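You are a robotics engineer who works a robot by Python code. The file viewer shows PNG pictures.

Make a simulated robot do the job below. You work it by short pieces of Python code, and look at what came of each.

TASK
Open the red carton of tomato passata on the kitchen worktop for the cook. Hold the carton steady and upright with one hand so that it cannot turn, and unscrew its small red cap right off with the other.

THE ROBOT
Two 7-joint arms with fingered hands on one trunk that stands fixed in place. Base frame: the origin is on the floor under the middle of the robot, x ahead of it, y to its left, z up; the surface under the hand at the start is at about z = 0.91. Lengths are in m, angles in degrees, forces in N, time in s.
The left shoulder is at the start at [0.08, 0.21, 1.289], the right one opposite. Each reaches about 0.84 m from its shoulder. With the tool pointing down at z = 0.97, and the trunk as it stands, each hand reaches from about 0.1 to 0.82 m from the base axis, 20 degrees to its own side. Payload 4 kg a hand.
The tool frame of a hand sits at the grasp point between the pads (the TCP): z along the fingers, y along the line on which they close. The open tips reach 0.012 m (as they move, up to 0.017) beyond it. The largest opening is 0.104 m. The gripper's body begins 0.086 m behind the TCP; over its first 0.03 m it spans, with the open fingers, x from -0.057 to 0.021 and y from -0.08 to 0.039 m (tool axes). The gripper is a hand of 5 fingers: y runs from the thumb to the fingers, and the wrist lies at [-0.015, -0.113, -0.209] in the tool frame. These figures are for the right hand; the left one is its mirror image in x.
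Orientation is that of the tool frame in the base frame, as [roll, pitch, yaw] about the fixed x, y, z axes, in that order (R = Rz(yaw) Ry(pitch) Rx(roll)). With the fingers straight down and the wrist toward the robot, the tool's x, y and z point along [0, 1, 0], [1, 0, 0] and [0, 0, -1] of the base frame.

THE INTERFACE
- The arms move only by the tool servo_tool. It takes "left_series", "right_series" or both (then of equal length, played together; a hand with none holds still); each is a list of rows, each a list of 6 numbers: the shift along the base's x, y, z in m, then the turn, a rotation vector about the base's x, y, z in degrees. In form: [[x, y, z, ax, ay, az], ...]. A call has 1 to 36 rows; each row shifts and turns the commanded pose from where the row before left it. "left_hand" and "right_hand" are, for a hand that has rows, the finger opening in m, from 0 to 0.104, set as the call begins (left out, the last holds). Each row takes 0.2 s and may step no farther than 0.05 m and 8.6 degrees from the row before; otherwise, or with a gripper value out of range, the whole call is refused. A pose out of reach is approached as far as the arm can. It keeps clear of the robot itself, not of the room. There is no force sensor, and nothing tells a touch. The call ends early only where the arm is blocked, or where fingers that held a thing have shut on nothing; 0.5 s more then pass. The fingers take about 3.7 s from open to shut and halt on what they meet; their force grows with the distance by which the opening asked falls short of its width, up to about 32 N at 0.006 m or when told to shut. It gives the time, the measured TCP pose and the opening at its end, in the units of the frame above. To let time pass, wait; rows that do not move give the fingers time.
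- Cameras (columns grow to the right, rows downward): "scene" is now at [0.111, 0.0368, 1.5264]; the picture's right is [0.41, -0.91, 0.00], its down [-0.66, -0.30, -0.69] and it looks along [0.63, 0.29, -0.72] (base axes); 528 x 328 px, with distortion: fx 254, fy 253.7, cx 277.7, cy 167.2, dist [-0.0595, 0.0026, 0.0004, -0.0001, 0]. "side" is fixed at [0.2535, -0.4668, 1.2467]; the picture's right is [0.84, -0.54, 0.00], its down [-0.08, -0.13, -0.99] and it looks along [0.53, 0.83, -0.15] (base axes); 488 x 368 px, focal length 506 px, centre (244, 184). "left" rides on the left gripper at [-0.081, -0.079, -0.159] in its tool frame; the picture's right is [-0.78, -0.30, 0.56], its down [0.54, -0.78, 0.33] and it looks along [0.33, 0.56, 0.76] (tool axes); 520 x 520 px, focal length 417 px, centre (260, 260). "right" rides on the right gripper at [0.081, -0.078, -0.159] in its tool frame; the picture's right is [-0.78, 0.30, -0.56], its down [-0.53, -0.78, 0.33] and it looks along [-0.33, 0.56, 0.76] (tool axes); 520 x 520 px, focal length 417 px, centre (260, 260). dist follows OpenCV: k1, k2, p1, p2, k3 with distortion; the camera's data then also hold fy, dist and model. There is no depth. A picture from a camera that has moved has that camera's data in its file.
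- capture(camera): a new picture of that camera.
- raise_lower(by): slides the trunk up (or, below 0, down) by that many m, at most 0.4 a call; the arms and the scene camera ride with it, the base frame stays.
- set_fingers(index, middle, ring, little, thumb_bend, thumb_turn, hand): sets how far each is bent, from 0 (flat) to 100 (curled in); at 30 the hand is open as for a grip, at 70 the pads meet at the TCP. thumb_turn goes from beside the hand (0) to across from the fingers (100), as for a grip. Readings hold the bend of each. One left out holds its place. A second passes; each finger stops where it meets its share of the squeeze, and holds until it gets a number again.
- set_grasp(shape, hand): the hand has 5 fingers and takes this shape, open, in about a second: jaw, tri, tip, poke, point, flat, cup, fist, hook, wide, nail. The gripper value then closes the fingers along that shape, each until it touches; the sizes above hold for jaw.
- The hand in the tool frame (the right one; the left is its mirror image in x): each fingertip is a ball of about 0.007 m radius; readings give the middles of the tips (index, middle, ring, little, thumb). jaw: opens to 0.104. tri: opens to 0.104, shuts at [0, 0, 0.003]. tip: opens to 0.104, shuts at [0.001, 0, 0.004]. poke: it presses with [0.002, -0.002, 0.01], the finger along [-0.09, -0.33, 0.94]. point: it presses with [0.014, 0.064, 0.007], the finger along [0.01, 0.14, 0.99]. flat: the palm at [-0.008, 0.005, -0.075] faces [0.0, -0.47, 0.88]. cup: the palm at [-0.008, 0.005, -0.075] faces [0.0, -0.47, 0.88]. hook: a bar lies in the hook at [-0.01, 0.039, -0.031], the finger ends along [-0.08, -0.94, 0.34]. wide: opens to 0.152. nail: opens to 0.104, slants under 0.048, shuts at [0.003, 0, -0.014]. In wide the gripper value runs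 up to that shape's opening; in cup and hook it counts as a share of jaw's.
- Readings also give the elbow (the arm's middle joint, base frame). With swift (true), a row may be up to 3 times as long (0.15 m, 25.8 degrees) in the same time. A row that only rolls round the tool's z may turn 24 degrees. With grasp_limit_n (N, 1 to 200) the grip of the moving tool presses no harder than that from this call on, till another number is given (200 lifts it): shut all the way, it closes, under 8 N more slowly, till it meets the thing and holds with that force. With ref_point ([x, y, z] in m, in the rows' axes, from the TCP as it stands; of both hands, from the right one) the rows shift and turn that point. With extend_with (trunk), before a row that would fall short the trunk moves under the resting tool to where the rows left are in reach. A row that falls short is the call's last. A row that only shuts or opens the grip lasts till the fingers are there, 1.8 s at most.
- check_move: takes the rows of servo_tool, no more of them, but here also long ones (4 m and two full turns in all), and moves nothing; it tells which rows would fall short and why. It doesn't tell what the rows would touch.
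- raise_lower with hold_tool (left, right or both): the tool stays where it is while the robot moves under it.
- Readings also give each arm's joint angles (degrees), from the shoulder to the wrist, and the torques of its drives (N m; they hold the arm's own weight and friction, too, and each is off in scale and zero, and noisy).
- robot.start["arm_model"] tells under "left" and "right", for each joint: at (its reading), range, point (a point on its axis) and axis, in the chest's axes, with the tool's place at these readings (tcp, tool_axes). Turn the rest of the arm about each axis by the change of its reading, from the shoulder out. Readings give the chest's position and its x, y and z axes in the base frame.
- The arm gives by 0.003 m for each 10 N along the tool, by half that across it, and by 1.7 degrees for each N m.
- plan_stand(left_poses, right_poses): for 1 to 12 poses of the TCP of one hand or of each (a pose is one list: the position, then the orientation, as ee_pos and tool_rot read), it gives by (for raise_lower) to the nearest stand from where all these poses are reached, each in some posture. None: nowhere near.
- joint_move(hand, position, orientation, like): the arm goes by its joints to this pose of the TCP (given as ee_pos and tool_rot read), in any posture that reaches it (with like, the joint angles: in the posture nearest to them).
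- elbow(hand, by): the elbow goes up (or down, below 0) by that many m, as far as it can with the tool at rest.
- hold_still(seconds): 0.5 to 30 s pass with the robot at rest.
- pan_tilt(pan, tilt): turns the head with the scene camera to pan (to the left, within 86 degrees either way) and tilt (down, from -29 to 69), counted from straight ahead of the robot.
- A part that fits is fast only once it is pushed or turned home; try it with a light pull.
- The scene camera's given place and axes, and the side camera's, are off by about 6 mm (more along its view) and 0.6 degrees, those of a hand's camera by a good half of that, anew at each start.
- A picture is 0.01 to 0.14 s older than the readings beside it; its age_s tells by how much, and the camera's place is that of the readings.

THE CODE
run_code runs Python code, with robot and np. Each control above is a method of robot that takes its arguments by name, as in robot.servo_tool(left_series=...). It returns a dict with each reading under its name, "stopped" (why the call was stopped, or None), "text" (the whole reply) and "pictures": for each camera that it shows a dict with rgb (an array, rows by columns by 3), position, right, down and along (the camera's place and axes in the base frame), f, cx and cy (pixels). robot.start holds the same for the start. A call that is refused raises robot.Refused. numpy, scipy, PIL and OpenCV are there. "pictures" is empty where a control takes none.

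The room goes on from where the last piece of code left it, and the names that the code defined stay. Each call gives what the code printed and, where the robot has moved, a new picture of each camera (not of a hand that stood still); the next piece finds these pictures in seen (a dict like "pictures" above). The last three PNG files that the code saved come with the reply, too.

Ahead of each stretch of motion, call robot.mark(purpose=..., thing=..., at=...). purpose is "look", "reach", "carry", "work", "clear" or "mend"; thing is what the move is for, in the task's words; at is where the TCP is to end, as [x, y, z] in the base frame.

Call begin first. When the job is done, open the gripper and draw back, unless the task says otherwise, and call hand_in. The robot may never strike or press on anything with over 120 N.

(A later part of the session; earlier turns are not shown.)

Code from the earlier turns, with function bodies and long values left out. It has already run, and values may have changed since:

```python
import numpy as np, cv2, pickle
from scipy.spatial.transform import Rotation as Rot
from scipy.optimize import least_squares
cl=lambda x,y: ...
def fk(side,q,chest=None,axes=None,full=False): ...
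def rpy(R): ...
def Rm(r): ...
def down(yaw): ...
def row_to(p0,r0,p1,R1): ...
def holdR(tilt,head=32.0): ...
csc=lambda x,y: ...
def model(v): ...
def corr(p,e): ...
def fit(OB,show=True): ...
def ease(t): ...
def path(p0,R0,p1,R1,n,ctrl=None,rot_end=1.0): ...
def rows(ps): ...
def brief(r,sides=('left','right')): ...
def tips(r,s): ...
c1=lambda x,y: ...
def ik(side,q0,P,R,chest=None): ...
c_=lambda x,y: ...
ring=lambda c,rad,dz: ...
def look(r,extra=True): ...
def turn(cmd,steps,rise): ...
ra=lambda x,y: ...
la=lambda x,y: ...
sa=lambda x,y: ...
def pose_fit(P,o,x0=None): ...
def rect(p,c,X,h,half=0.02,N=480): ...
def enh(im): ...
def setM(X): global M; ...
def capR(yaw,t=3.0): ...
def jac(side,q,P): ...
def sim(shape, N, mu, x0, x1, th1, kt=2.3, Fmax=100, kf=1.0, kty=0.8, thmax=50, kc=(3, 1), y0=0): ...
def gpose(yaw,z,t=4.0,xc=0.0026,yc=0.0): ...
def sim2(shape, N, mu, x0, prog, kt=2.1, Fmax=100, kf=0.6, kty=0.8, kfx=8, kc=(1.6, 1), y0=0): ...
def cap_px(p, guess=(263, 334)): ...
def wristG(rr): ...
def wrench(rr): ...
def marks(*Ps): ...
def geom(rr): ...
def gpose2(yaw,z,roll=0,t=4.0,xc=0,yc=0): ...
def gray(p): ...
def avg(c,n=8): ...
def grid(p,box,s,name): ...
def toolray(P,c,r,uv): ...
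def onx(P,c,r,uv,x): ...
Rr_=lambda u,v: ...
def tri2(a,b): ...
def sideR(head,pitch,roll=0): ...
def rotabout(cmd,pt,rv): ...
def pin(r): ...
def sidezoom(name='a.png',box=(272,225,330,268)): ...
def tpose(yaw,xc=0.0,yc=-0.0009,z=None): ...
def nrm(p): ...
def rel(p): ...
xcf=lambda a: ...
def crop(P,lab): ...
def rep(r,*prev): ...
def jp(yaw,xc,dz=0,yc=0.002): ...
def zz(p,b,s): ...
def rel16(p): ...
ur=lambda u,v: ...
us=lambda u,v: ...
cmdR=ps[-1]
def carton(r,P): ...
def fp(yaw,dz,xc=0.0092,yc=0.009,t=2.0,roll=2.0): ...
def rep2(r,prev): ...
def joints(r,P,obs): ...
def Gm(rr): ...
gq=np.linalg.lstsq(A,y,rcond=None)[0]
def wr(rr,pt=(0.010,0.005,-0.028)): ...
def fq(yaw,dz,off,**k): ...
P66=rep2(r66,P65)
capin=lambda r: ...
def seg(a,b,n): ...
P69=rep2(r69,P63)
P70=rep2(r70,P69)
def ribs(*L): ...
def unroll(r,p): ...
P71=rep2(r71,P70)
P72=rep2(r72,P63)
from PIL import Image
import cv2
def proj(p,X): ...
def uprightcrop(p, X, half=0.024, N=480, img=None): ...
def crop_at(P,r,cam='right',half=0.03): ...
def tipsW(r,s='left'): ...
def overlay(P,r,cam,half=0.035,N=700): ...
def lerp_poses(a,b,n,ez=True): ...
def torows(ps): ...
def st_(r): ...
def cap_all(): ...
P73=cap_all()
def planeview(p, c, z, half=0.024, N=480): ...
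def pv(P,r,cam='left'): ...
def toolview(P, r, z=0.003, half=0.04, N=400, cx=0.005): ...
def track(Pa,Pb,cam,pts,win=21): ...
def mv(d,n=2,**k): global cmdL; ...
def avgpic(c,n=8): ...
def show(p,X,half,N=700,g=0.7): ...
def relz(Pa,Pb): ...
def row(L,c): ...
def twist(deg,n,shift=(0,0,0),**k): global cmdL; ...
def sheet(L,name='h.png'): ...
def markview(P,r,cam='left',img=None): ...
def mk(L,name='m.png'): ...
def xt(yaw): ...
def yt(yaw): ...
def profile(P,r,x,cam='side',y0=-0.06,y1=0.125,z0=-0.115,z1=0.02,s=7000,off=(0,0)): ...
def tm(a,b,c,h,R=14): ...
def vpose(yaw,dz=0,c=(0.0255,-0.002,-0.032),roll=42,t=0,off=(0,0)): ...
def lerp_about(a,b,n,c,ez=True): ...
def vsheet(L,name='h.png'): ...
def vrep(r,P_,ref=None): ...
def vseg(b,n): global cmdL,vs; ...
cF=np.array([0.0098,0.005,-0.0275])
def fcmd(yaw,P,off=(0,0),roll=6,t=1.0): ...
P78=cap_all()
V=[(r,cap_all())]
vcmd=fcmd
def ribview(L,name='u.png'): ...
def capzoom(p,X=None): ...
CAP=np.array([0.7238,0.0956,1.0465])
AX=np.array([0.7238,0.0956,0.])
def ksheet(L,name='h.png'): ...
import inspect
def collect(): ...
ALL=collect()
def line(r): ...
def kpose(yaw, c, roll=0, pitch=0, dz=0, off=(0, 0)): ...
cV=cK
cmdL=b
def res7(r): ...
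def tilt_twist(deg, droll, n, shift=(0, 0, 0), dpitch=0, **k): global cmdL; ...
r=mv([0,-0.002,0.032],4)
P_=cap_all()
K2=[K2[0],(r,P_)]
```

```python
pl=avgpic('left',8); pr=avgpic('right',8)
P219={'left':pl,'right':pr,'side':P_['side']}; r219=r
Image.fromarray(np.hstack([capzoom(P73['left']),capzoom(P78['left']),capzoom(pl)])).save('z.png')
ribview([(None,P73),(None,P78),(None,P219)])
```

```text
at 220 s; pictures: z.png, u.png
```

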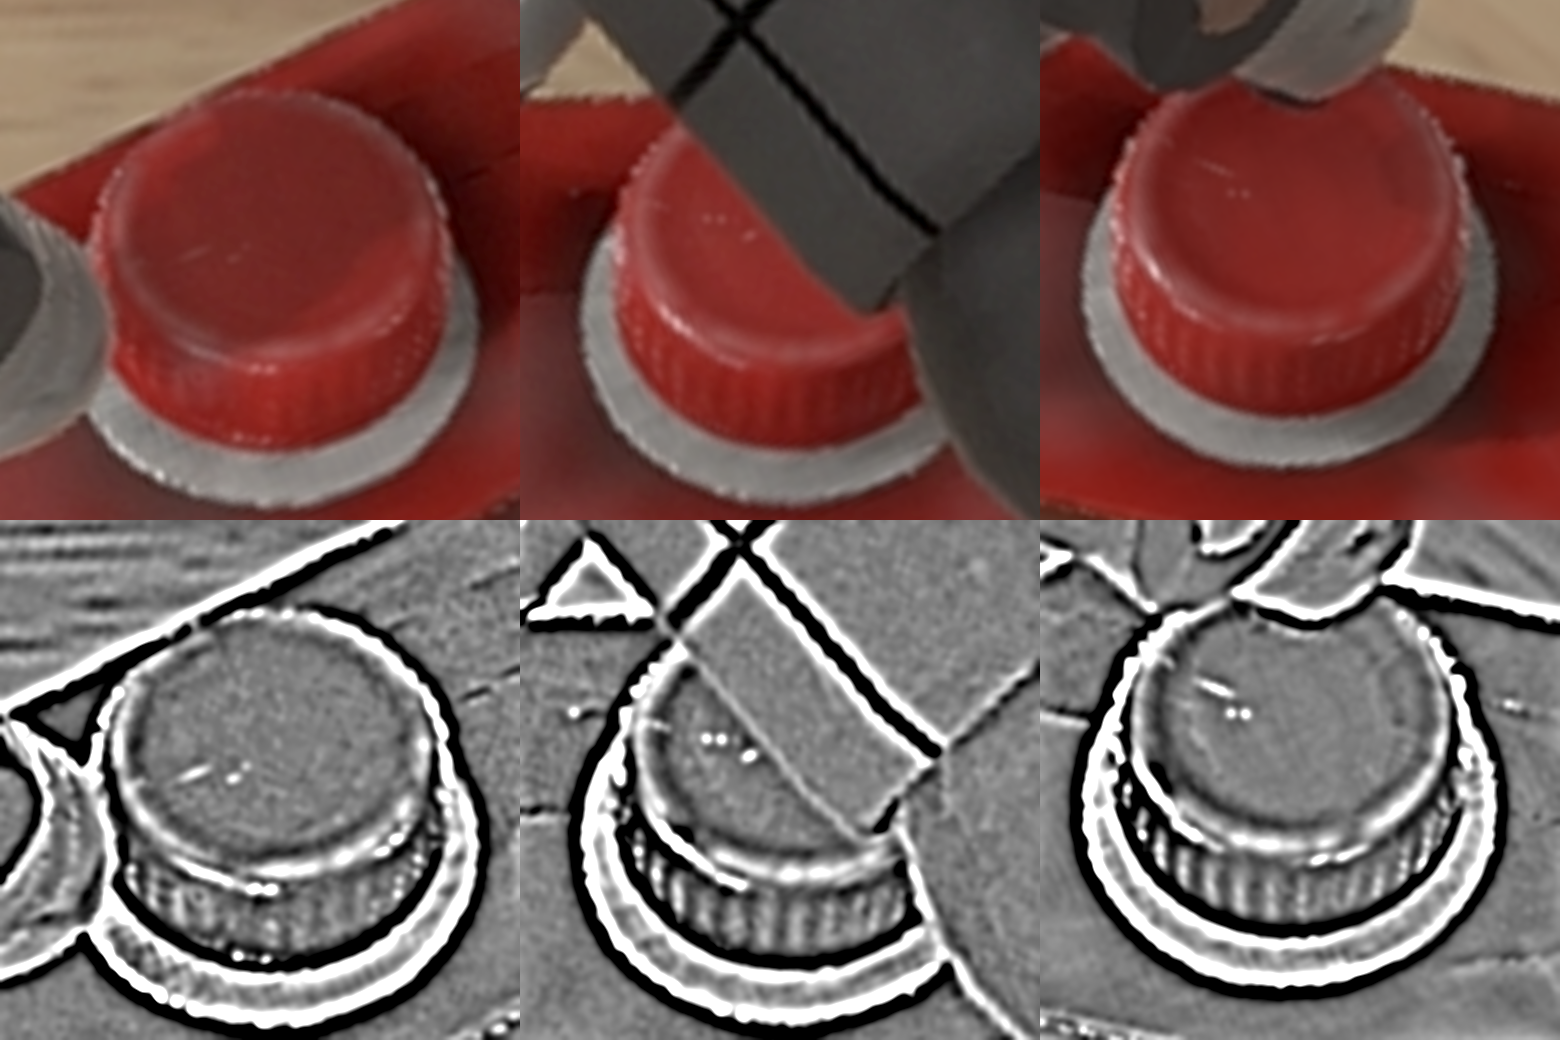

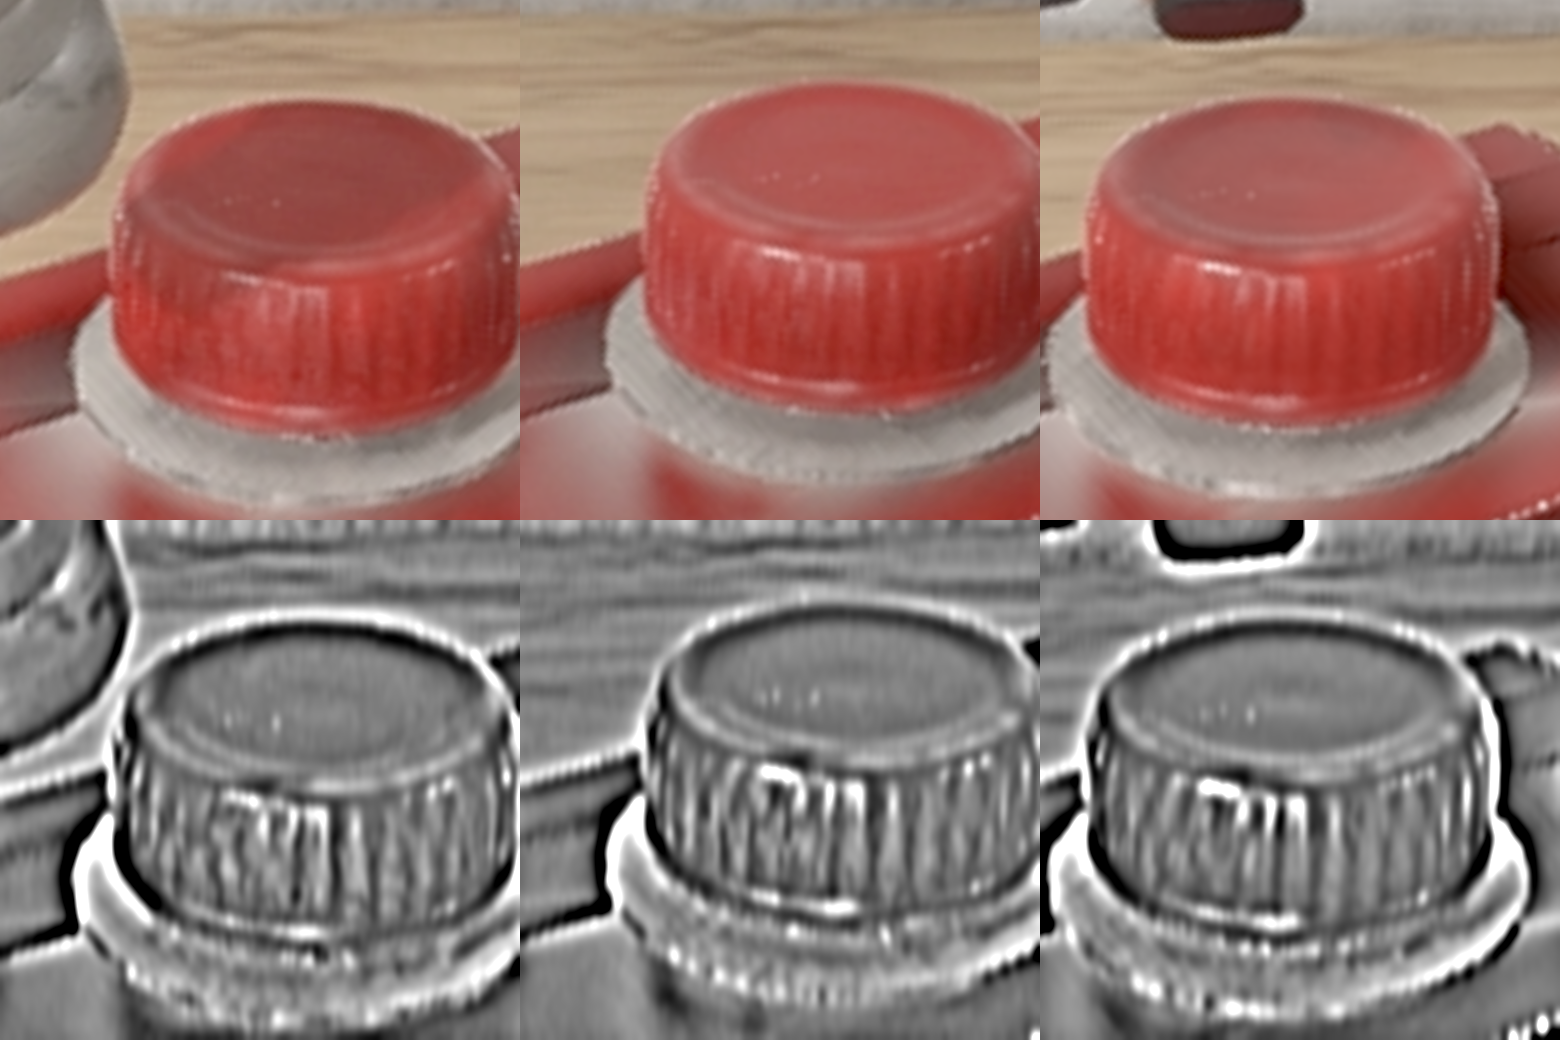

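```python
names=[k for k,v in globals().items() if isinstance(v,dict) and ('left' in v or 'right' in v or 'side' in v) and isinstance(v.get('right',v.get('left',v.get('side'))),dict) and 'rgb' in v.get('right',v.get('left',v.get('side')))]
def match(P):
    if 'left' not in P: return None
    c=np.array(P['left']['position'])
    d=[np.linalg.norm(np.array(r['left_ee_pos'])+Rm(r['left_tool_rot'])@[-0.081,-0.079,-0.159]-c) for r in ALL]
    i=int(np.argmin(d)); return ALL[i]['time'],round(d[i]*1000,1)
ALL=collect()
print([(k,match(globals()[k])) for k in names])
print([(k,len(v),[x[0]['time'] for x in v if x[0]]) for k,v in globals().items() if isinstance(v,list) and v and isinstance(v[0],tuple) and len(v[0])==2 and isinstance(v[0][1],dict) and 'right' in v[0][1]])
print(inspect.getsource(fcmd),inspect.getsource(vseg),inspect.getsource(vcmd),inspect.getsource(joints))
```

```text
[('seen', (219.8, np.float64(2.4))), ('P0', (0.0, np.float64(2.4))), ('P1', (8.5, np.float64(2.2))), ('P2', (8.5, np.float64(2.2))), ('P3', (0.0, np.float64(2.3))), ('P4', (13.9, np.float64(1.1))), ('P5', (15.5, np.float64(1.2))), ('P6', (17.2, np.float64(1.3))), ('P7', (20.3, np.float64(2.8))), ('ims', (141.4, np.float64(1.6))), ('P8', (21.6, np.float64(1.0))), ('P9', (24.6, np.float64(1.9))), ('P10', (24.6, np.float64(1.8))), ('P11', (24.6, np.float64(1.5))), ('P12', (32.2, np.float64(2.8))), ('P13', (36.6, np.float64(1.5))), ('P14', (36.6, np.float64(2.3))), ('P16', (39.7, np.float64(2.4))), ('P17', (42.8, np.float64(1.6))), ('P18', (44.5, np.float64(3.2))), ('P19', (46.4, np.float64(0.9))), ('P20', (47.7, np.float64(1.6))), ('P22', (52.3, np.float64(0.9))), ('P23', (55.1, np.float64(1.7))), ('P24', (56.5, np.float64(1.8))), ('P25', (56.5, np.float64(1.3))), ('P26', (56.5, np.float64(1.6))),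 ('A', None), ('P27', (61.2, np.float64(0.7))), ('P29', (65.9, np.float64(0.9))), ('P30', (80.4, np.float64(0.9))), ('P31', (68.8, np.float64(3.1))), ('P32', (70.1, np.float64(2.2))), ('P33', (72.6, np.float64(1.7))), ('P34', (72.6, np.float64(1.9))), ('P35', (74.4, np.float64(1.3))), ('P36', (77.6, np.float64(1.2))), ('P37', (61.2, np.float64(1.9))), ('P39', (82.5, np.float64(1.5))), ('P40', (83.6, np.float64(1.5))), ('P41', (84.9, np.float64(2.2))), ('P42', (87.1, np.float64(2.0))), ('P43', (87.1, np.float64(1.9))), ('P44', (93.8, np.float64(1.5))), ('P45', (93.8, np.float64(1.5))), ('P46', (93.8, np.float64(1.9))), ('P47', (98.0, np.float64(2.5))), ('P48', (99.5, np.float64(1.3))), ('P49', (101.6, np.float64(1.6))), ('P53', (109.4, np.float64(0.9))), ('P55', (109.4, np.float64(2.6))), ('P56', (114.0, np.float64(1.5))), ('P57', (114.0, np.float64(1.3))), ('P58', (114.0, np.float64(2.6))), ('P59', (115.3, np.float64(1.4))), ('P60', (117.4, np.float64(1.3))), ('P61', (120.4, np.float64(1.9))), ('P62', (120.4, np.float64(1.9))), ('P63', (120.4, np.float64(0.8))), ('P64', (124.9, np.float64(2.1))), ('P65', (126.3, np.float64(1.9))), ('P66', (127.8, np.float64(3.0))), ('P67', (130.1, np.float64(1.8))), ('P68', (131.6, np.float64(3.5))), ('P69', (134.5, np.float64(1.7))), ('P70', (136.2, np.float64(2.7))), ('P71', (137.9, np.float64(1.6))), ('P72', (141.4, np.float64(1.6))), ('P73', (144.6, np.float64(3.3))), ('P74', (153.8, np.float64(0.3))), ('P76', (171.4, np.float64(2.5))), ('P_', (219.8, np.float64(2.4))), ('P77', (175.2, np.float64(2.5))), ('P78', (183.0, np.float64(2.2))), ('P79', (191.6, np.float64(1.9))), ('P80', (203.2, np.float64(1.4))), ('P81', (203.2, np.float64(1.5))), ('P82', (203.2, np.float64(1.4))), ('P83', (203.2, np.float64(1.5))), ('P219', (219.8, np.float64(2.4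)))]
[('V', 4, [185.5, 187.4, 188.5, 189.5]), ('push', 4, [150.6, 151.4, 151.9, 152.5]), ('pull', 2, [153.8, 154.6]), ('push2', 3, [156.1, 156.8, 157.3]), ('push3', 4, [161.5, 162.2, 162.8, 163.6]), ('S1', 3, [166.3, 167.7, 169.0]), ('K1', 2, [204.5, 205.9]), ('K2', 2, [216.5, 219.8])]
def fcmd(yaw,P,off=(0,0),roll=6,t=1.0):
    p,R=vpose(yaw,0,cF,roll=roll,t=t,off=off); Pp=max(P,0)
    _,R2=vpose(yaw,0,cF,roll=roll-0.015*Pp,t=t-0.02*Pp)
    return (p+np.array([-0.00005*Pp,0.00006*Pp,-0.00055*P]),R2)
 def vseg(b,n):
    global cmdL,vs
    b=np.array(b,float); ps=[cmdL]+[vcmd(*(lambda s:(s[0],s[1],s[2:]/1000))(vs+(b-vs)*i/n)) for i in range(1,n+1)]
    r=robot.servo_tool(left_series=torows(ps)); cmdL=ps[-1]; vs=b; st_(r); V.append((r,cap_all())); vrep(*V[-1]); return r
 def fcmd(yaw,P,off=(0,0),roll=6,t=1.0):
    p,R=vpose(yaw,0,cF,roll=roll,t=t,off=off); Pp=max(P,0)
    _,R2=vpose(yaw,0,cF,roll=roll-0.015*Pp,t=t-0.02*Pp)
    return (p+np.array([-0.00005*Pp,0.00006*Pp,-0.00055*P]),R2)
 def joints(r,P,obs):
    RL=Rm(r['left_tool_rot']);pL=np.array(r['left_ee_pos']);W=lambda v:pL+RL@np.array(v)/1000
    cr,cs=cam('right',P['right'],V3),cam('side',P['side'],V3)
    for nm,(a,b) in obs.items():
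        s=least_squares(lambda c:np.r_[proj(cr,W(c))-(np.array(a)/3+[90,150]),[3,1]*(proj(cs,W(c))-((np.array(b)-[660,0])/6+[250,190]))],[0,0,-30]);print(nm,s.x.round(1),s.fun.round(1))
at 220 s; pictures: none, as the robot has not moved
```

```python
def byt(t): return [x for x in ALL if abs(x['time']-t)<0.06][0]
def fsheet(L,name,N=400):
    a=np.vstack([np.hstack([show(P_[c],CAP+o,h,N,0.6) for P_ in L]) for c,o,h in (('right',[0,0,0.012],0.04),('side',[0,0,0.02],0.05),('left',[0,0,0.01],0.04))])
    Image.fromarray(a).save(name)
fsheet([v[1] for v in V],'f1.png')
fsheet([P69,P70,P71,P72],'f2.png')
print(cF)
for r_,_ in V: print(r_['time'],r_['stopped'],r_['text'][:200].replace('\n',' | '))
```

```text
[ 0.0098  0.005  -0.0275]
185.5 None time: 185.5 | left_ee_pos: [0.7153, 0.0838, 1.0167] | left_tool_rot: [178.0, 5.1, 71.8] | left_gripper_width: 0.0841 | left_shape: fingers | left_bend: [97.0, 3.0, 96.0, 100.0, 33.0, 19.0] | left_fingertips: [[-0
187.4 None time: 187.4 | left_ee_pos: [0.719, 0.0831, 1.0154] | left_tool_rot: [177.3, 5.2, 95.4] | left_gripper_width: 0.081 | left_shape: fingers | left_bend: [97.0, 3.0, 95.0, 100.0, 33.0, 19.0] | left_fingertips: [[-0.0
188.5 None time: 188.5 | left_ee_pos: [0.7258, 0.0823, 1.0121] | left_tool_rot: [177.4, 6.0, 102.7] | left_gripper_width: 0.0802 | left_shape: fingers | left_bend: [100.0, 3.0, 97.0, 100.0, 33.0, 19.0] | left_fingertips: [[
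189.5 stopped in row 3 (left hand): the arm was blocked; the commanded pose is now the measured one time: 189.5 | left_ee_pos: [0.7316, 0.0809, 1.0173] | left_tool_rot: [177.1, 6.5, 109.0] | left_gripper_width: 0.0851 | left_shape: fingers | left_bend: [96.0, 3.0, 91.0, 100.0, 33.0, 18.0] | left_fingertips: [[-
at 220 s; pictures: f1.png, f2.png
```

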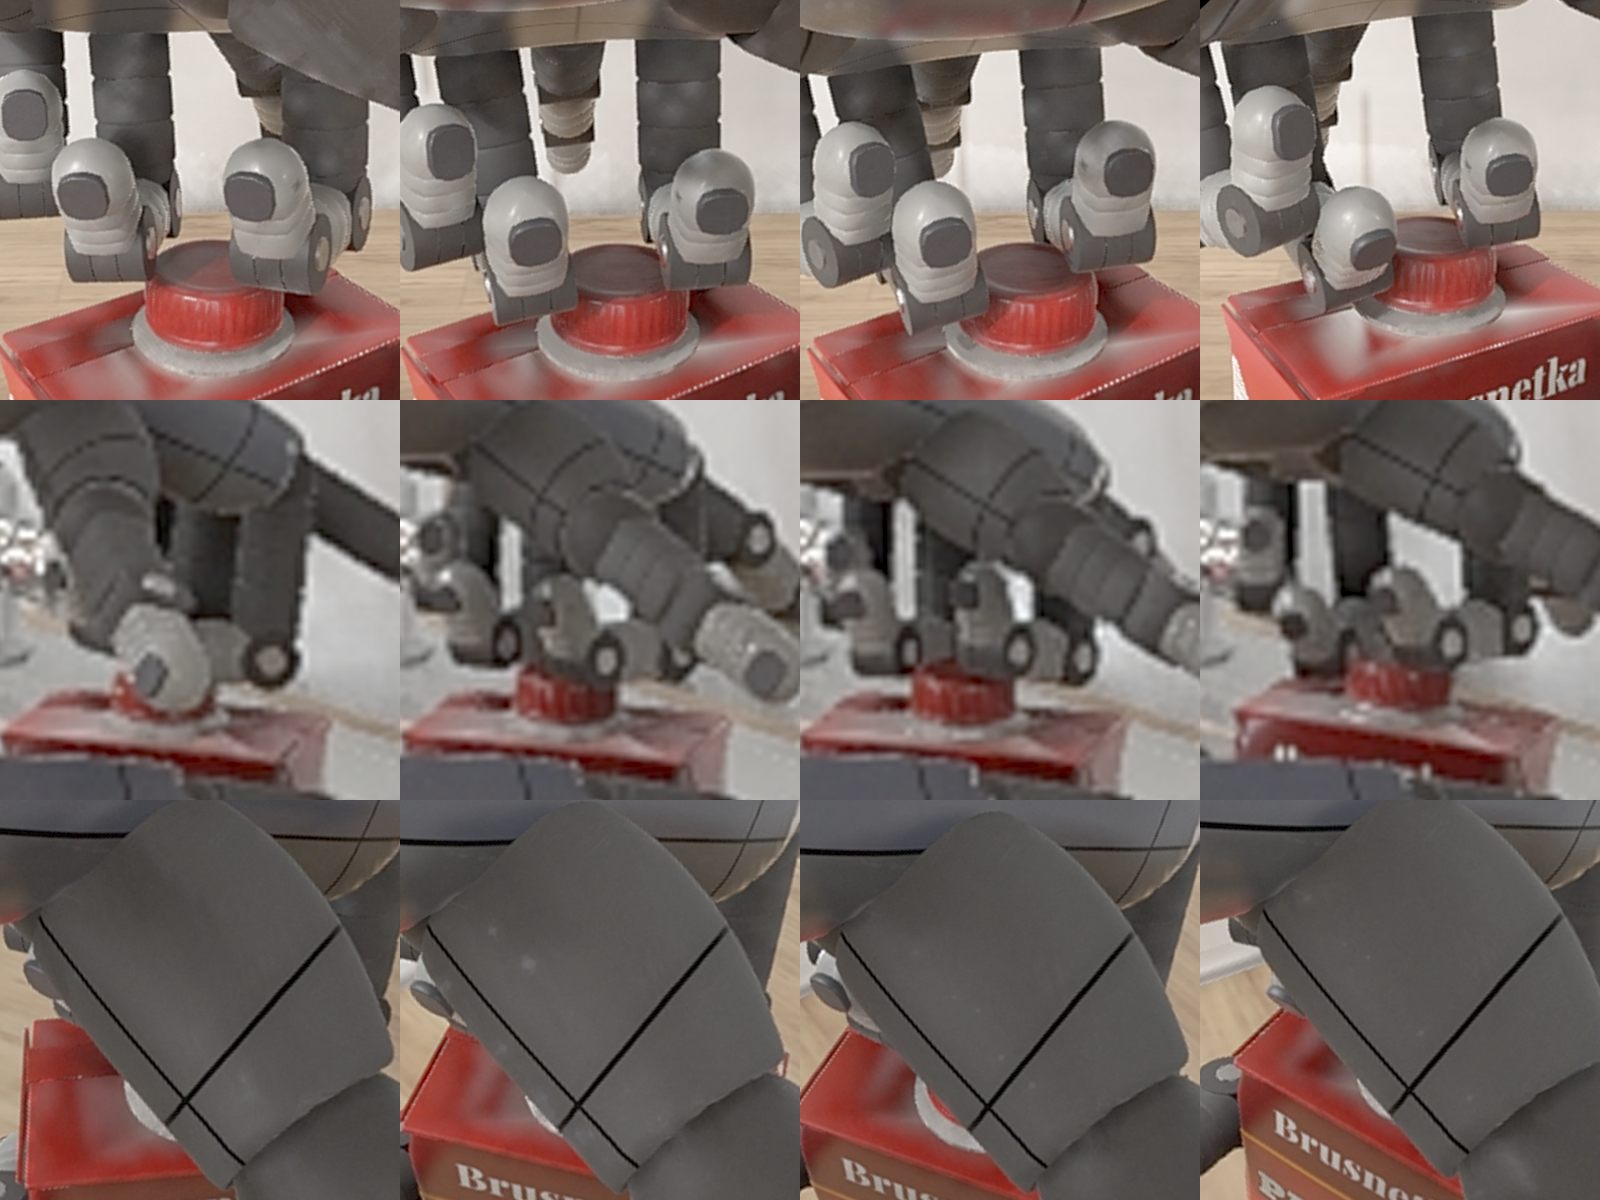

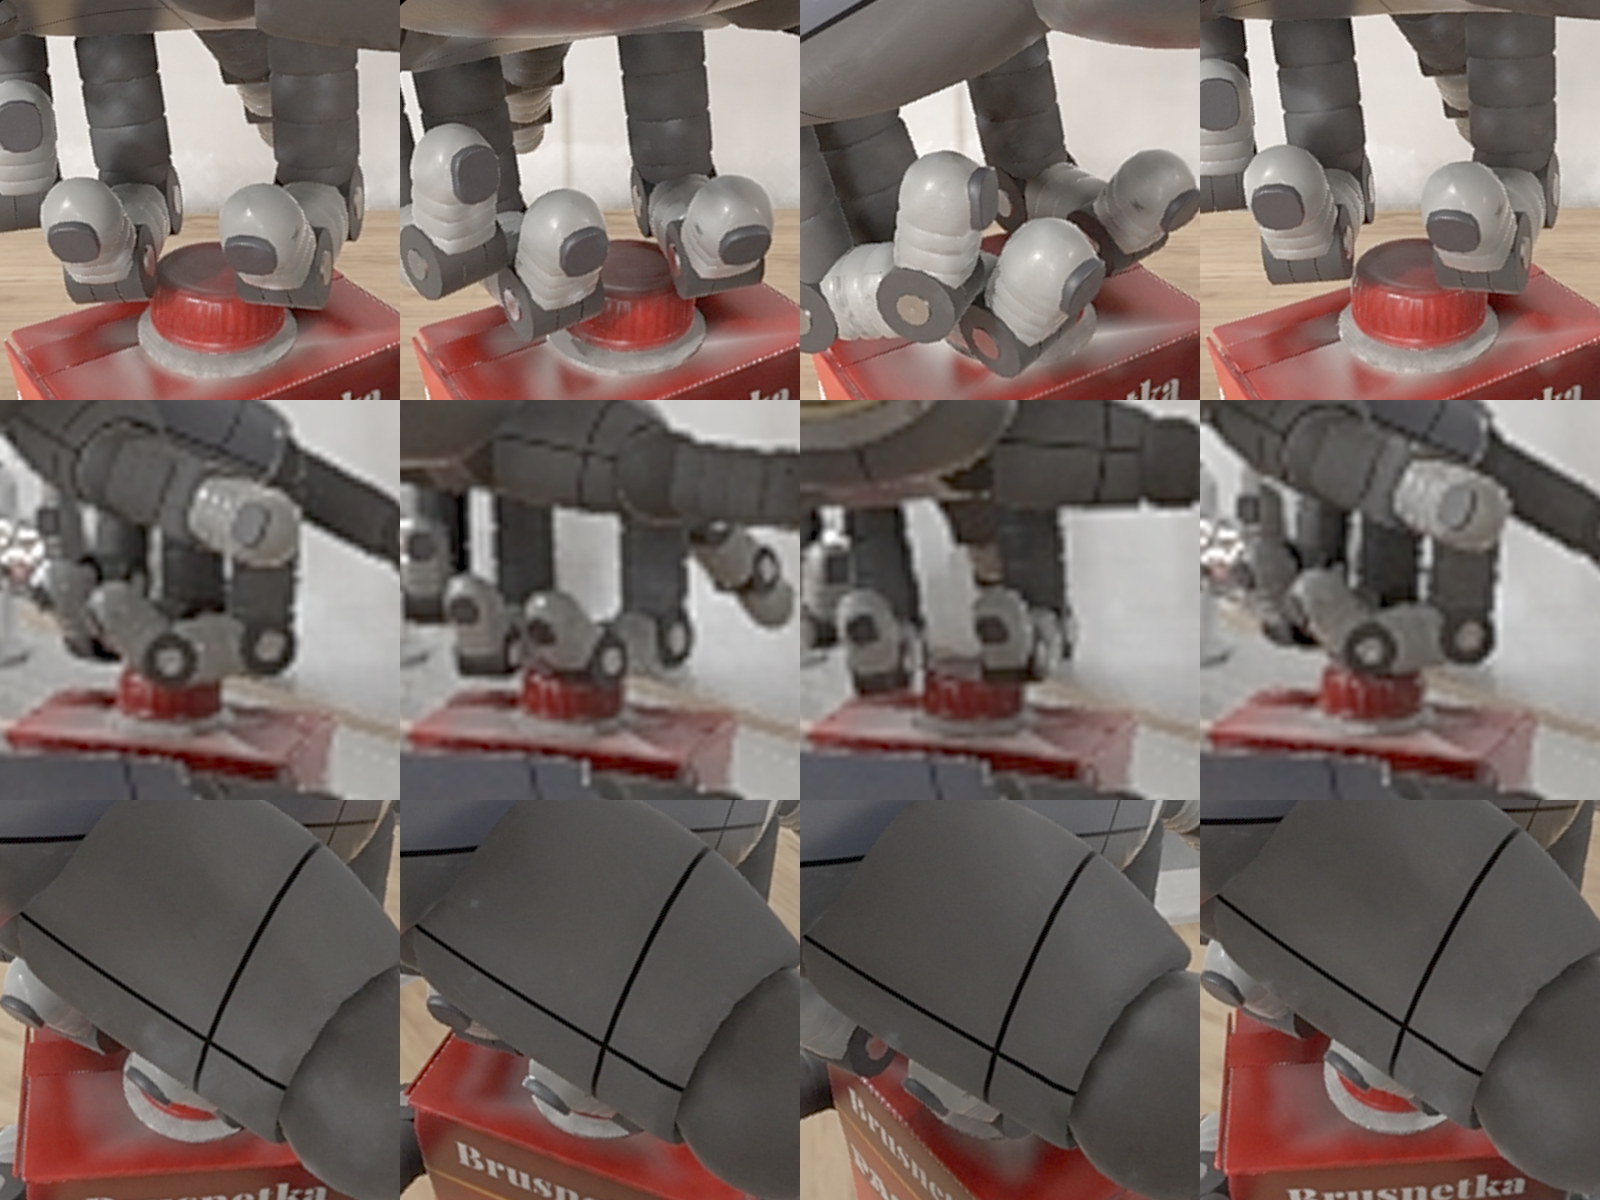

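```python
import linecache
def vcam(p,X):
    C=np.array(p['position']); a=np.array(X)-C; d=np.linalg.norm(a); a/=d
    rt=np.cross(a,[0,0,1.]); rt/=np.linalg.norm(rt); dn=np.cross(a,rt); return C,a,rt,dn,d
def vproj(p,X,half,N,W):
    C,a,rt,dn,d=vcam(p,X); D=np.array(W)-C; s=d/(D@a)
    return np.stack([(D@rt)*s,(D@dn)*s],-1)/half*(N-1)/2+(N-1)/2
def gridim(im,step=50):
    im=im.copy()
    for k in range(0,im.shape[0],step):
        cv2.line(im,(0,k),(8,k),(0,255,255),1); cv2.line(im,(k,0),(k,8),(0,255,255),1)
    return im
XR=CAP+[0,0,0.018]; HR=0.04; XS=CAP+[0,0,0.022]; HS=0.05; NN=780
def two(P,name): Image.fromarray(np.hstack([gridim(show(P['right'],XR,HR,NN,0.55)),gridim(show(P['side'],XS,HS,NN,0.55))])).save(name)
two(P72,'a.png'); two(V[1][1],'b.png'); two(P66,'c.png')
```

```text
at 220 s; pictures: a.png, b.png, c.png
```

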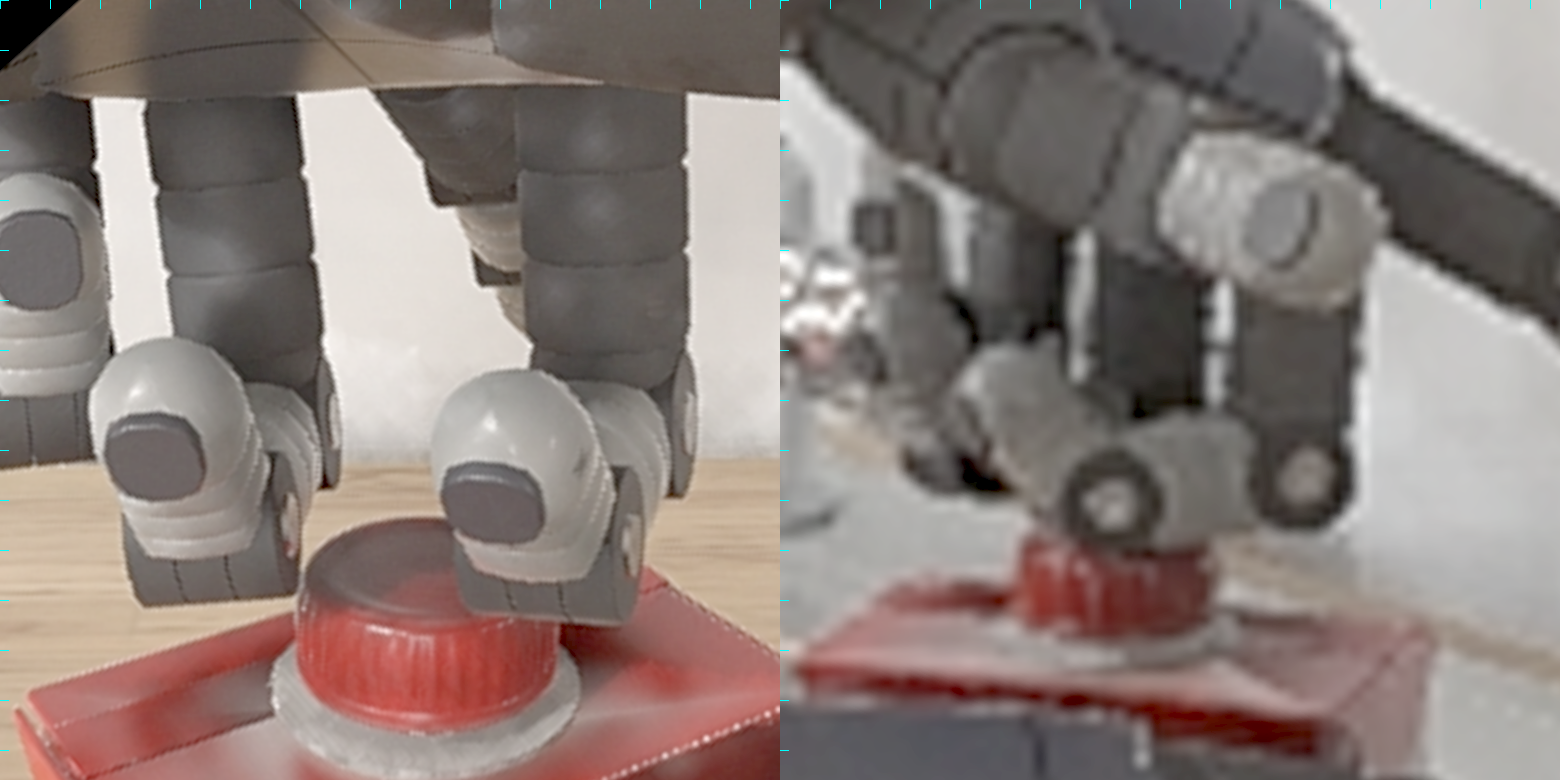

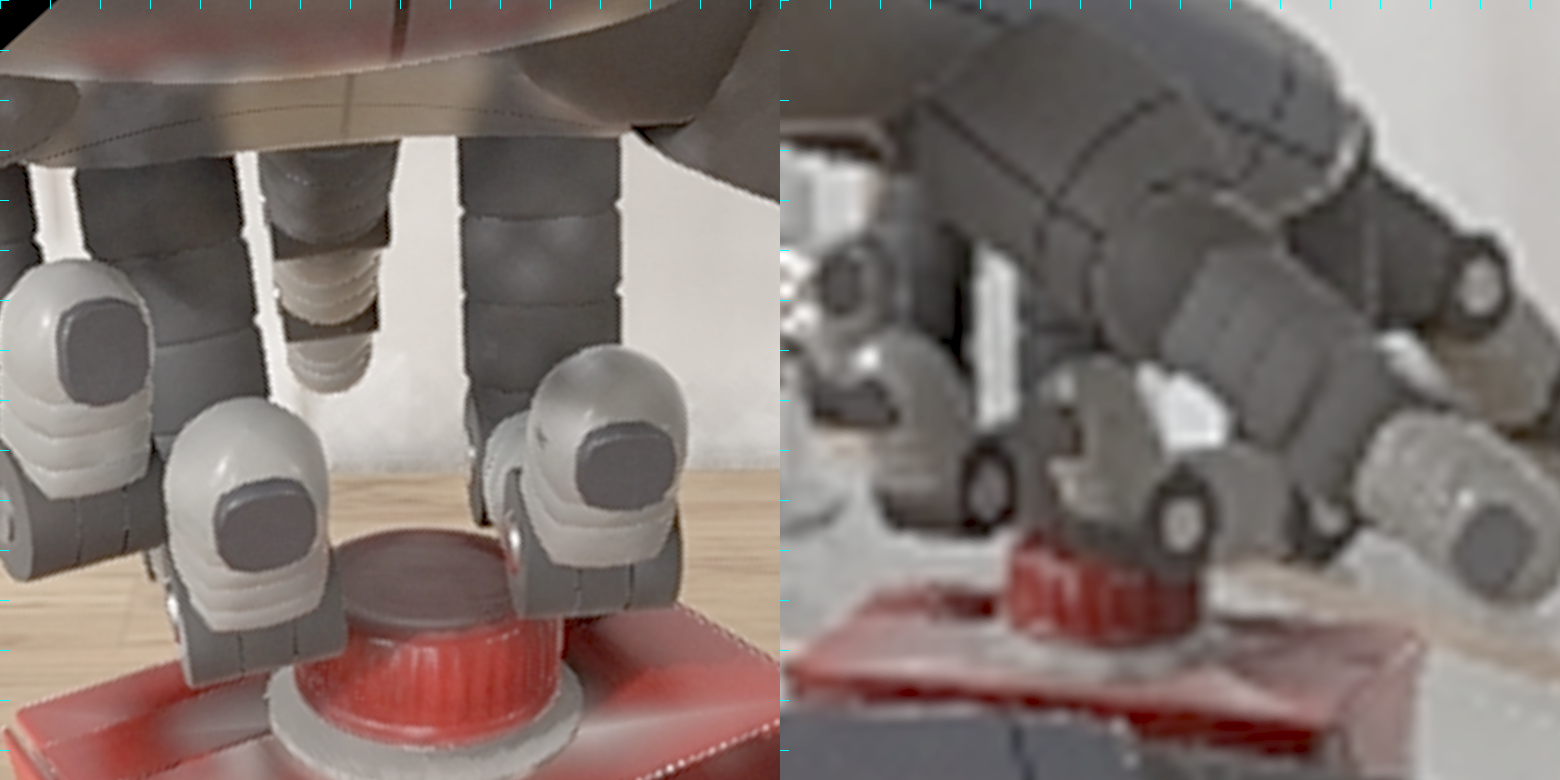

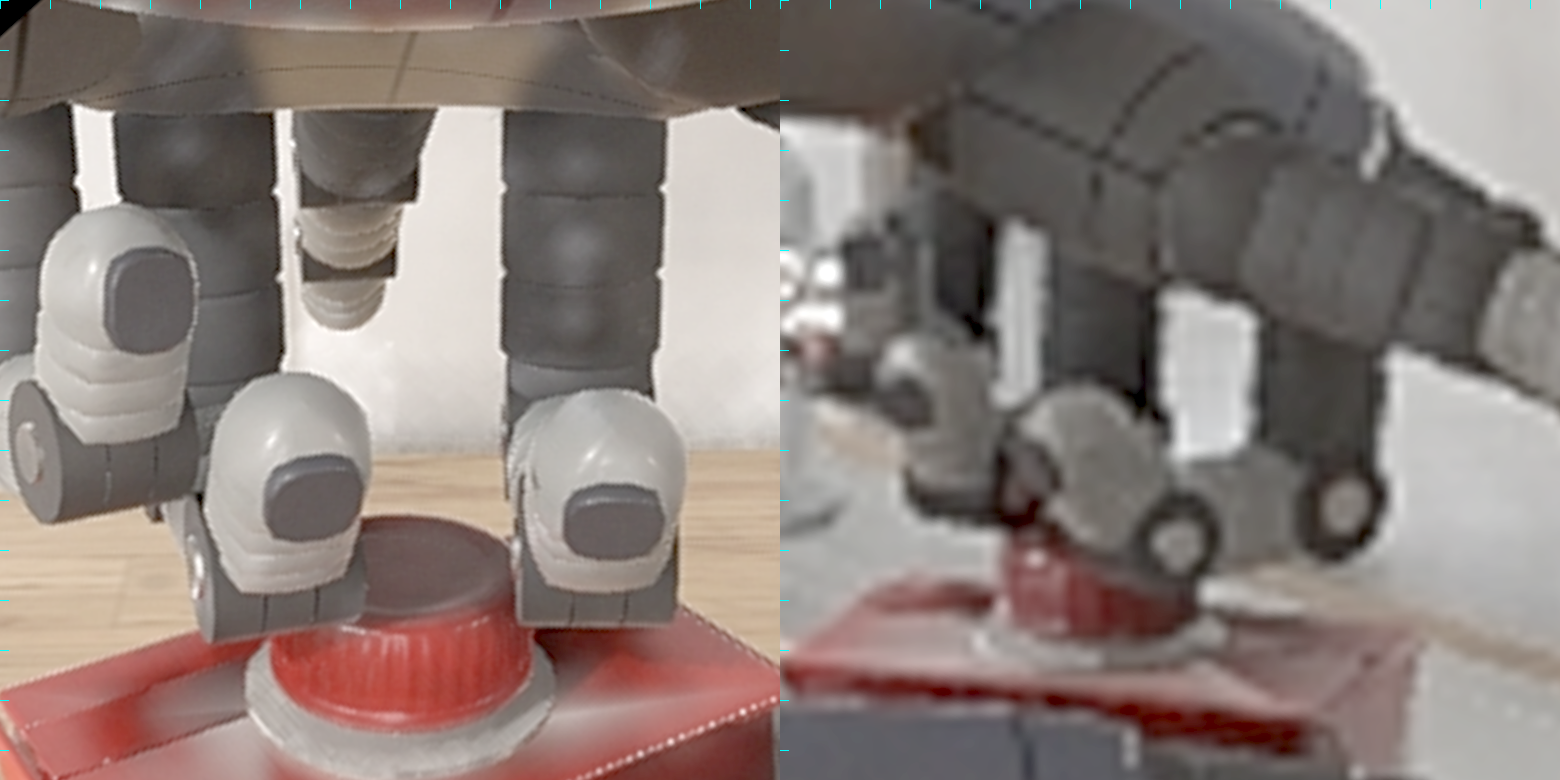

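```python
def tri_rel(P,capr,caps,obs,r):
    o1=np.array(capr)-vproj(P['right'],XR,HR,NN,CAP); o2=np.array(caps)-vproj(P['side'],XS,HS,NN,CAP)
    R=Rm(r['left_tool_rot']); yaw=r['left_tool_rot'][2]-90; B=np.array([xt(yaw),yt(yaw),[0,0,1]])
    print(r['time'],r['left_tool_rot'],'offs',o1.round(),o2.round(),'tips',(np.array(r['left_fingertips'])[[0,2]]*1000).tolist())
    for nm,(a,b,dx) in obs.items():
        s=least_squares(lambda w:np.r_[vproj(P['right'],XR,HR,NN,w)+o1-a,0.4*(vproj(P['side'],XS,HS,NN,w)+o2-b)],CAP+[0,0,0.005])
        w=s.x+R[:,0]*dx/1000
        print('  ',nm,'rel cap (x left,y fwd,up)',(B@(w-CAP)*1000).round(1),'tool',(R.T@(w-np.array(r['left_ee_pos']))*1000).round(1),s.fun.round(0))
tri_rel(V[1][1],(428,579),(325,548),{'ringDIP':((340,590),(208,490),7.5),'idxDIP':((680,540),(403,522),7.5),'idxPIP':((622,450),(545,510),8),'idxTip':((608,425),(310,415),0),'ringTip':((246,480),(118,385),0)},V[1][0])
tri_rel(P66,(403,566),(318,540),{'ringDIP':((362,555),(232,480),7.5),'idxDIP':((680,560),(397,538),7.5),'idxPIP':((652,428),(562,507),8),'idxTip':((605,470),(300,447),0),'ringTip':((290,455),(150,390),0)},byt(127.8))
tri_rel(P72,(428,568),(338,540),{'idxDIP':((630,543),(331,503),7.5),'idxPIP':((688,422),(522,473),8),'idxTip':((513,450),(235,402),0)},byt(141.4))
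```

```text
187.4 [177.3, 5.2, 95.4] offs [38. 33.] [-64.  -7.] tips [[-6.8999999999999995, -11.1, -53.0], [23.900000000000002, -15.4, -54.9]]
   ringDIP rel cap (x left,y fwd,up) [ 17.6 -12.5   5.3] tool [ 26.2  -4.7 -39.2] [ 0. -2. -3.  7.]
   idxDIP rel cap (x left,y fwd,up) [-16.5 -11.2   8. ] tool [ -8.1  -3.4 -38.8] [ 0. -2. -2.  4.]
   idxPIP rel cap (x left,y fwd,up) [-16.6  15.4   6.6] tool [ -8.   23.1 -36.1] [-0.  1.  1. -2.]
   idxTip rel cap (x left,y fwd,up) [-14.6 -17.3  23.7] tool [ -7.6  -8.7 -54.8] [ 0.  0.  0. -1.]
   ringTip rel cap (x left,y fwd,up) [ 18.7 -19.3  20.9] tool [ 25.9 -10.7 -55.1] [ 0. -1. -1.  3.]
127.8 [176.6, 1.5, 94.0] offs [14. 21.] [-71. -15.] tips [[-4.3, -13.100000000000001, -48.0], [22.3, -14.0, -52.0]]
   ringDIP rel cap (x left,y fwd,up) [ 12.7 -11.2   7.3] tool [ 23.9  -4.1 -36.5] [ 0. -2. -2.  5.]
   idxDIP rel cap (x left,y fwd,up) [-18.9 -12.8   5.9] tool [ -7.7  -5.9 -34.3] [ 0. -2. -2.  5.]
   idxPIP rel cap (x left,y fwd,up) [-22.4  14.1   8.4] tool [-11.3  21.1 -35.2] [-0.  1.  1. -3.]
   idxTip rel cap (x left,y fwd,up) [-16.7 -19.1  19. ] tool [ -5.8 -11.4 -47.8] [-0.  0.  0. -0.]
   ringTip rel cap (x left,y fwd,up) [ 12.2 -17.9  21.3] tool [ 23.  -10.  -50.8] [-0.  0.  0. -1.]
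141.4 [178.0, 7.1, 76.1] offs [38. 22.] [-51. -15.] tips [[-4.7, -12.3, -48.2], [23.900000000000002, -15.299999999999999, -53.1]]
   idxDIP rel cap (x left,y fwd,up) [-14.7 -11.9  10.4] tool [ -5.4  -5.1 -35.9] [ 0. -0. -0.  1.]
   idxPIP rel cap (x left,y fwd,up) [-17.9  13.3  12.9] tool [ -8.9  20.1 -37.1] [-0.  0.  0. -1.]
   idxTip rel cap (x left,y fwd,up) [-12.1 -20.2  23.4] tool [ -4.5 -12.9 -49.4] [-0.  0.  0. -0.]
at 220 s; pictures: none, as the robot has not moved
```

```python
def cage(xc=10.5,yc=2,mu=0.62,F=30,kf=2.5,kty=1.5,ktx=3.0,kab=1800.,tx=0.0,hold=None,use=(0,1,2),deg=70,Rc=19.4,kc=18.,verbose=False,thumb=True):
    # tool frame mm; x left, y fwd; unscrewing: contact at -x pushes +y
    fx=np.array([-6.,11,27]); ya=np.array([-6.,-5,-7])
    c=np.array([xc,yc],float); c0=c.copy()
    y0=np.array([yc+np.sqrt(max(Rc**2-(x-xc)**2,0)) for x in fx]); act=np.array([i in use for i in range(3)])
    closing=act.copy()
    if hold:
        for i,v in hold.items(): y0[i]=v; closing[i]=False
    y=y0.copy(); a=np.zeros(3); t0=np.array([tx,yc-np.sqrt(max((Rc+.4)**2-(tx-xc)**2,1))]); t=t0.copy()
    ft=np.zeros(4); d=0; th=0; out=[]; h=0.012; kt=25.
    def pos(): return np.vstack([np.c_[fx+(y-ya)*0.95*np.sin(a),y],t])
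    P=pos(); ap=a.copy(); cp=c.copy()
    n1=2500; n2=int(deg*80)
    for it in range(n1+n2):
        dth=np.radians(1/80) if it>=n1 else 0; th+=dth
        Q=pos(); D=Q-c; L=np.linalg.norm(D,axis=1); n=D/L[:,None]; e=np.c_[n[:,1],-n[:,0]]
        pen=np.maximum(np.array([Rc,Rc,Rc,Rc+.4])-L,0)*np.r_[act,thumb]; N=kc*pen+12*np.maximum(pen-1.3,0)
        ds=((Q-P-(c-cp))*e).sum(1)+12.3*dth-7*np.r_[a-ap,0]
        ft=np.clip(ft+kt*ds,-mu*N,mu*N); P=Q; ap=a.copy(); cp=c.copy()
        f=-N[:,None]*n+ft[:,None]*e     # on the cap
        if thumb: d=np.clip(d+0.002*(F-f[3,1]),0,60)
        y=y+h*(kf*(y0-closing*d/(kf*max(closing.sum(),1))*(1.0 if closing.sum()<3 else 1.8)-y)-f[:3,1])
        M=-f[:3,0]*(y-ya)*0.95+7*ft[:3]-kab*a-2e4*np.sign(a)*np.maximum(abs(a)-0.35,0)
        a=a+h*M/900
        t=t+h*(np.array([ktx,kty])*(t0+[0,d/kty]-t)-f[3])
        c=c+h*(f.sum(0)-1.0*(c-c0))
        if it>=n1-1 and (it-n1+1)%800==0: out.append((round(np.degrees(th)),round(ft.sum()*0.0123,2),N.round(),(ft/np.maximum(N,1e-6)/mu).round(1),(c-c0).round(1),Q.round().tolist(),f[:,1].round()))
    if verbose:
        for o in out: print(o)
    return [float(o[1]) for o in out],out[-1]
print('plain',cage(2.5,0,use=(0,1),verbose=True)[0])
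print('lead',cage(2.5,0,use=(0,1),tx=-6))
for xc in (6,8,10.5,12):
    for yc in (-4,2): print(xc,yc,cage(xc,yc))
```

```text
(0, np.float64(0.05), array([13., 12.,  0., 29.]), array([-1. ,  1. ,  0. ,  0.2]), array([-0.1,  0.4]), [[-6.0, 17.0], [11.0, 17.0], [27.0, 0.0], [-0.0, -18.0]], array([-15., -15.,   0.,  30.]))
(10, np.float64(0.2), array([14., 14.,  0., 30.]), array([-0.2,  1. ,  0. ,  0.5]), array([0.6, 0.7]), [[-8.0, 16.0], [11.0, 17.0], [27.0, 0.0], [3.0, -18.0]], array([-12., -16.,   0.,  30.]))
(20, np.float64(0.34), array([17., 16.,  0., 31.]), array([0.4, 1. , 0. , 0.7]), array([1.3, 1.1]), [[-9.0, 15.0], [11.0, 18.0], [27.0, 0.0], [5.0, -17.0]], array([-10., -19.,   0.,  30.]))
(30, np.float64(0.47), array([21., 18.,  0., 33.]), array([0.7, 1. , 0. , 0.9]), array([2. , 1.6]), [[-9.0, 13.0], [11.0, 19.0], [27.0, 0.0], [8.0, -16.0]], array([ -7., -21.,   0.,  29.]))
(40, np.float64(0.59), array([26., 21.,  0., 37.]), array([0.8, 1. , 0. , 1. ]), array([2.9, 2. ]), [[-10.0, 12.0], [10.0, 20.0], [27.0, 0.0], [11.0, -15.0]], array([ -4., -23.,   0.,  29.]))
(50, np.float64(0.68), array([30., 24.,  0., 43.]), array([0.8, 1. , 0. , 1. ]), array([4. , 2.3]), [[-10.0, 10.0], [9.0, 20.0], [27.0, 0.0], [14.0, -14.0]], array([ -1., -26.,   0.,  29.]))
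(60, np.float64(0.73), array([35., 28.,  0., 49.]), array([0.7, 0.9, 0. , 0.9]), array([5. , 2.8]), [[-9.0, 9.0], [7.0, 21.0], [27.0, 0.0], [16.0, -12.0]], array([  2., -28.,   0.,  29.]))
(70, np.float64(0.72), array([39., 33.,  0., 57.]), array([0.6, 0.8, 0. , 0.8]), array([5.8, 3.4]), [[-9.0, 7.0], [5.0, 21.0], [27.0, 0.0], [19.0, -11.0]], array([  5., -30.,   0.,  28.]))
plain [0.05, 0.2, 0.34, 0.47, 0.59, 0.68, 0.73, 0.72]
lead ([0.16, 0.22, 0.02, 0.07, 0.07, 0.07, 0.07, 0.07], (70, np.float64(0.07), array([1., 8., 0., 0.]), array([1., 1., 0., 0.]), array([ 3.8, -9.3]), [[-6.0, 6.0], [11.0, 9.0], [27.0, 0.0], [-6.0, 22.0]], array([-0., -9., -0.,  0.])))
6 -4 ([0.08, 0.24, 0.28, 0.48, 0.07, 0.13, 0.15, 0.14], (70, np.float64(0.14), array([6., 9., 9., 0.]), array([1. , 1. , 0.4, 0. ]), array([  3. , -10.6]), [[-6.0, -3.0], [11.0, 4.0], [28.0, -18.0], [-0.0, 17.0]], array([-1., -9., -0.,  0.])))
6 2 ([0.1, 0.24, 0.21, 0.32, 0.23, 0.17, 0.17, 0.15], (70, np.float64(0.15), array([ 7.,  9., 10.,  0.]), array([1. , 1. , 0.3, 0. ]), array([  2.7, -10.5]), [[-6.0, 3.0], [11.0, 10.0], [27.0, -12.0], [-0.0, 23.0]], array([ -1., -10.,  -0.,   0.])))
8 -4 ([0.16, 0.42, 0.5, 0.53, 0.51, 0.14, 0.14, 0.14], (70, np.float64(0.14), array([5., 4., 9., 0.]), array([1., 1., 1., 0.]), array([  0.9, -12.7]), [[-6.0, -5.0], [11.0, 2.0], [27.0, -11.0], [-0.0, 18.0]], array([-1., -4., -8.,  0.])))
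8 2 ([0.15, 0.36, 0.45, 0.52, 0.14, 0.14, 0.14, 0.14], (70, np.float64(0.14), array([5., 4., 9., 0.]), array([1., 1., 1., 0.]), array([  0.9, -12.6]), [[-6.0, 1.0], [11.0, 8.0], [27.0, -5.0], [-0.0, 24.0]], array([-1., -4., -8.,  0.])))
10.5 -4 ([0.13, 0.1, 0.1, 0.1, 0.1, 0.1, 0.1, 0.1], (70, np.float64(0.1), array([1., 5., 7., 0.]), array([1., 1., 1., 0.]), array([  1.1, -12.2]), [[-6.0, -8.0], [11.0, 3.0], [27.0, -5.0], [-0.0, 19.0]], array([ 0., -5., -8.,  0.])))
10.5 2 ([0.02, 0.11, 0.1, 0.1, 0.1, 0.1, 0.1, 0.1], (70, np.float64(0.1), array([1., 5., 7., 0.]), array([1., 1., 1., 0.]), array([  1.2, -12.2]), [[-6.0, -2.0], [11.0, 9.0], [27.0, 1.0], [-0.0, 25.0]], array([ 0., -5., -7.,  0.])))
12 -4 ([0.05, 0.09, 0.09, 0.09, 0.09, 0.09, 0.09, 0.09], (70, np.float64(0.09), array([0., 5., 7., 0.]), array([0., 1., 1., 0.]), array([  1.6, -12.3]), [[-6.0, -11.0], [11.0, 3.0], [27.0, -3.0], [-0.0, 20.0]], array([ 0., -4., -8.,  0.])))
12 2 ([0.02, 0.09, 0.09, 0.09, 0.09, 0.09, 0.09, 0.09], (70, np.float64(0.09), array([0., 5., 7., 0.]), array([0., 1., 1., 0.]), array([  1.7, -12.2]), [[-6.0, -5.0], [11.0, 9.0], [27.0, 3.0], [-0.0, 26.0]], array([ 0., -4., -8.,  0.])))
at 220 s; pictures: none, as the robot has not moved
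```

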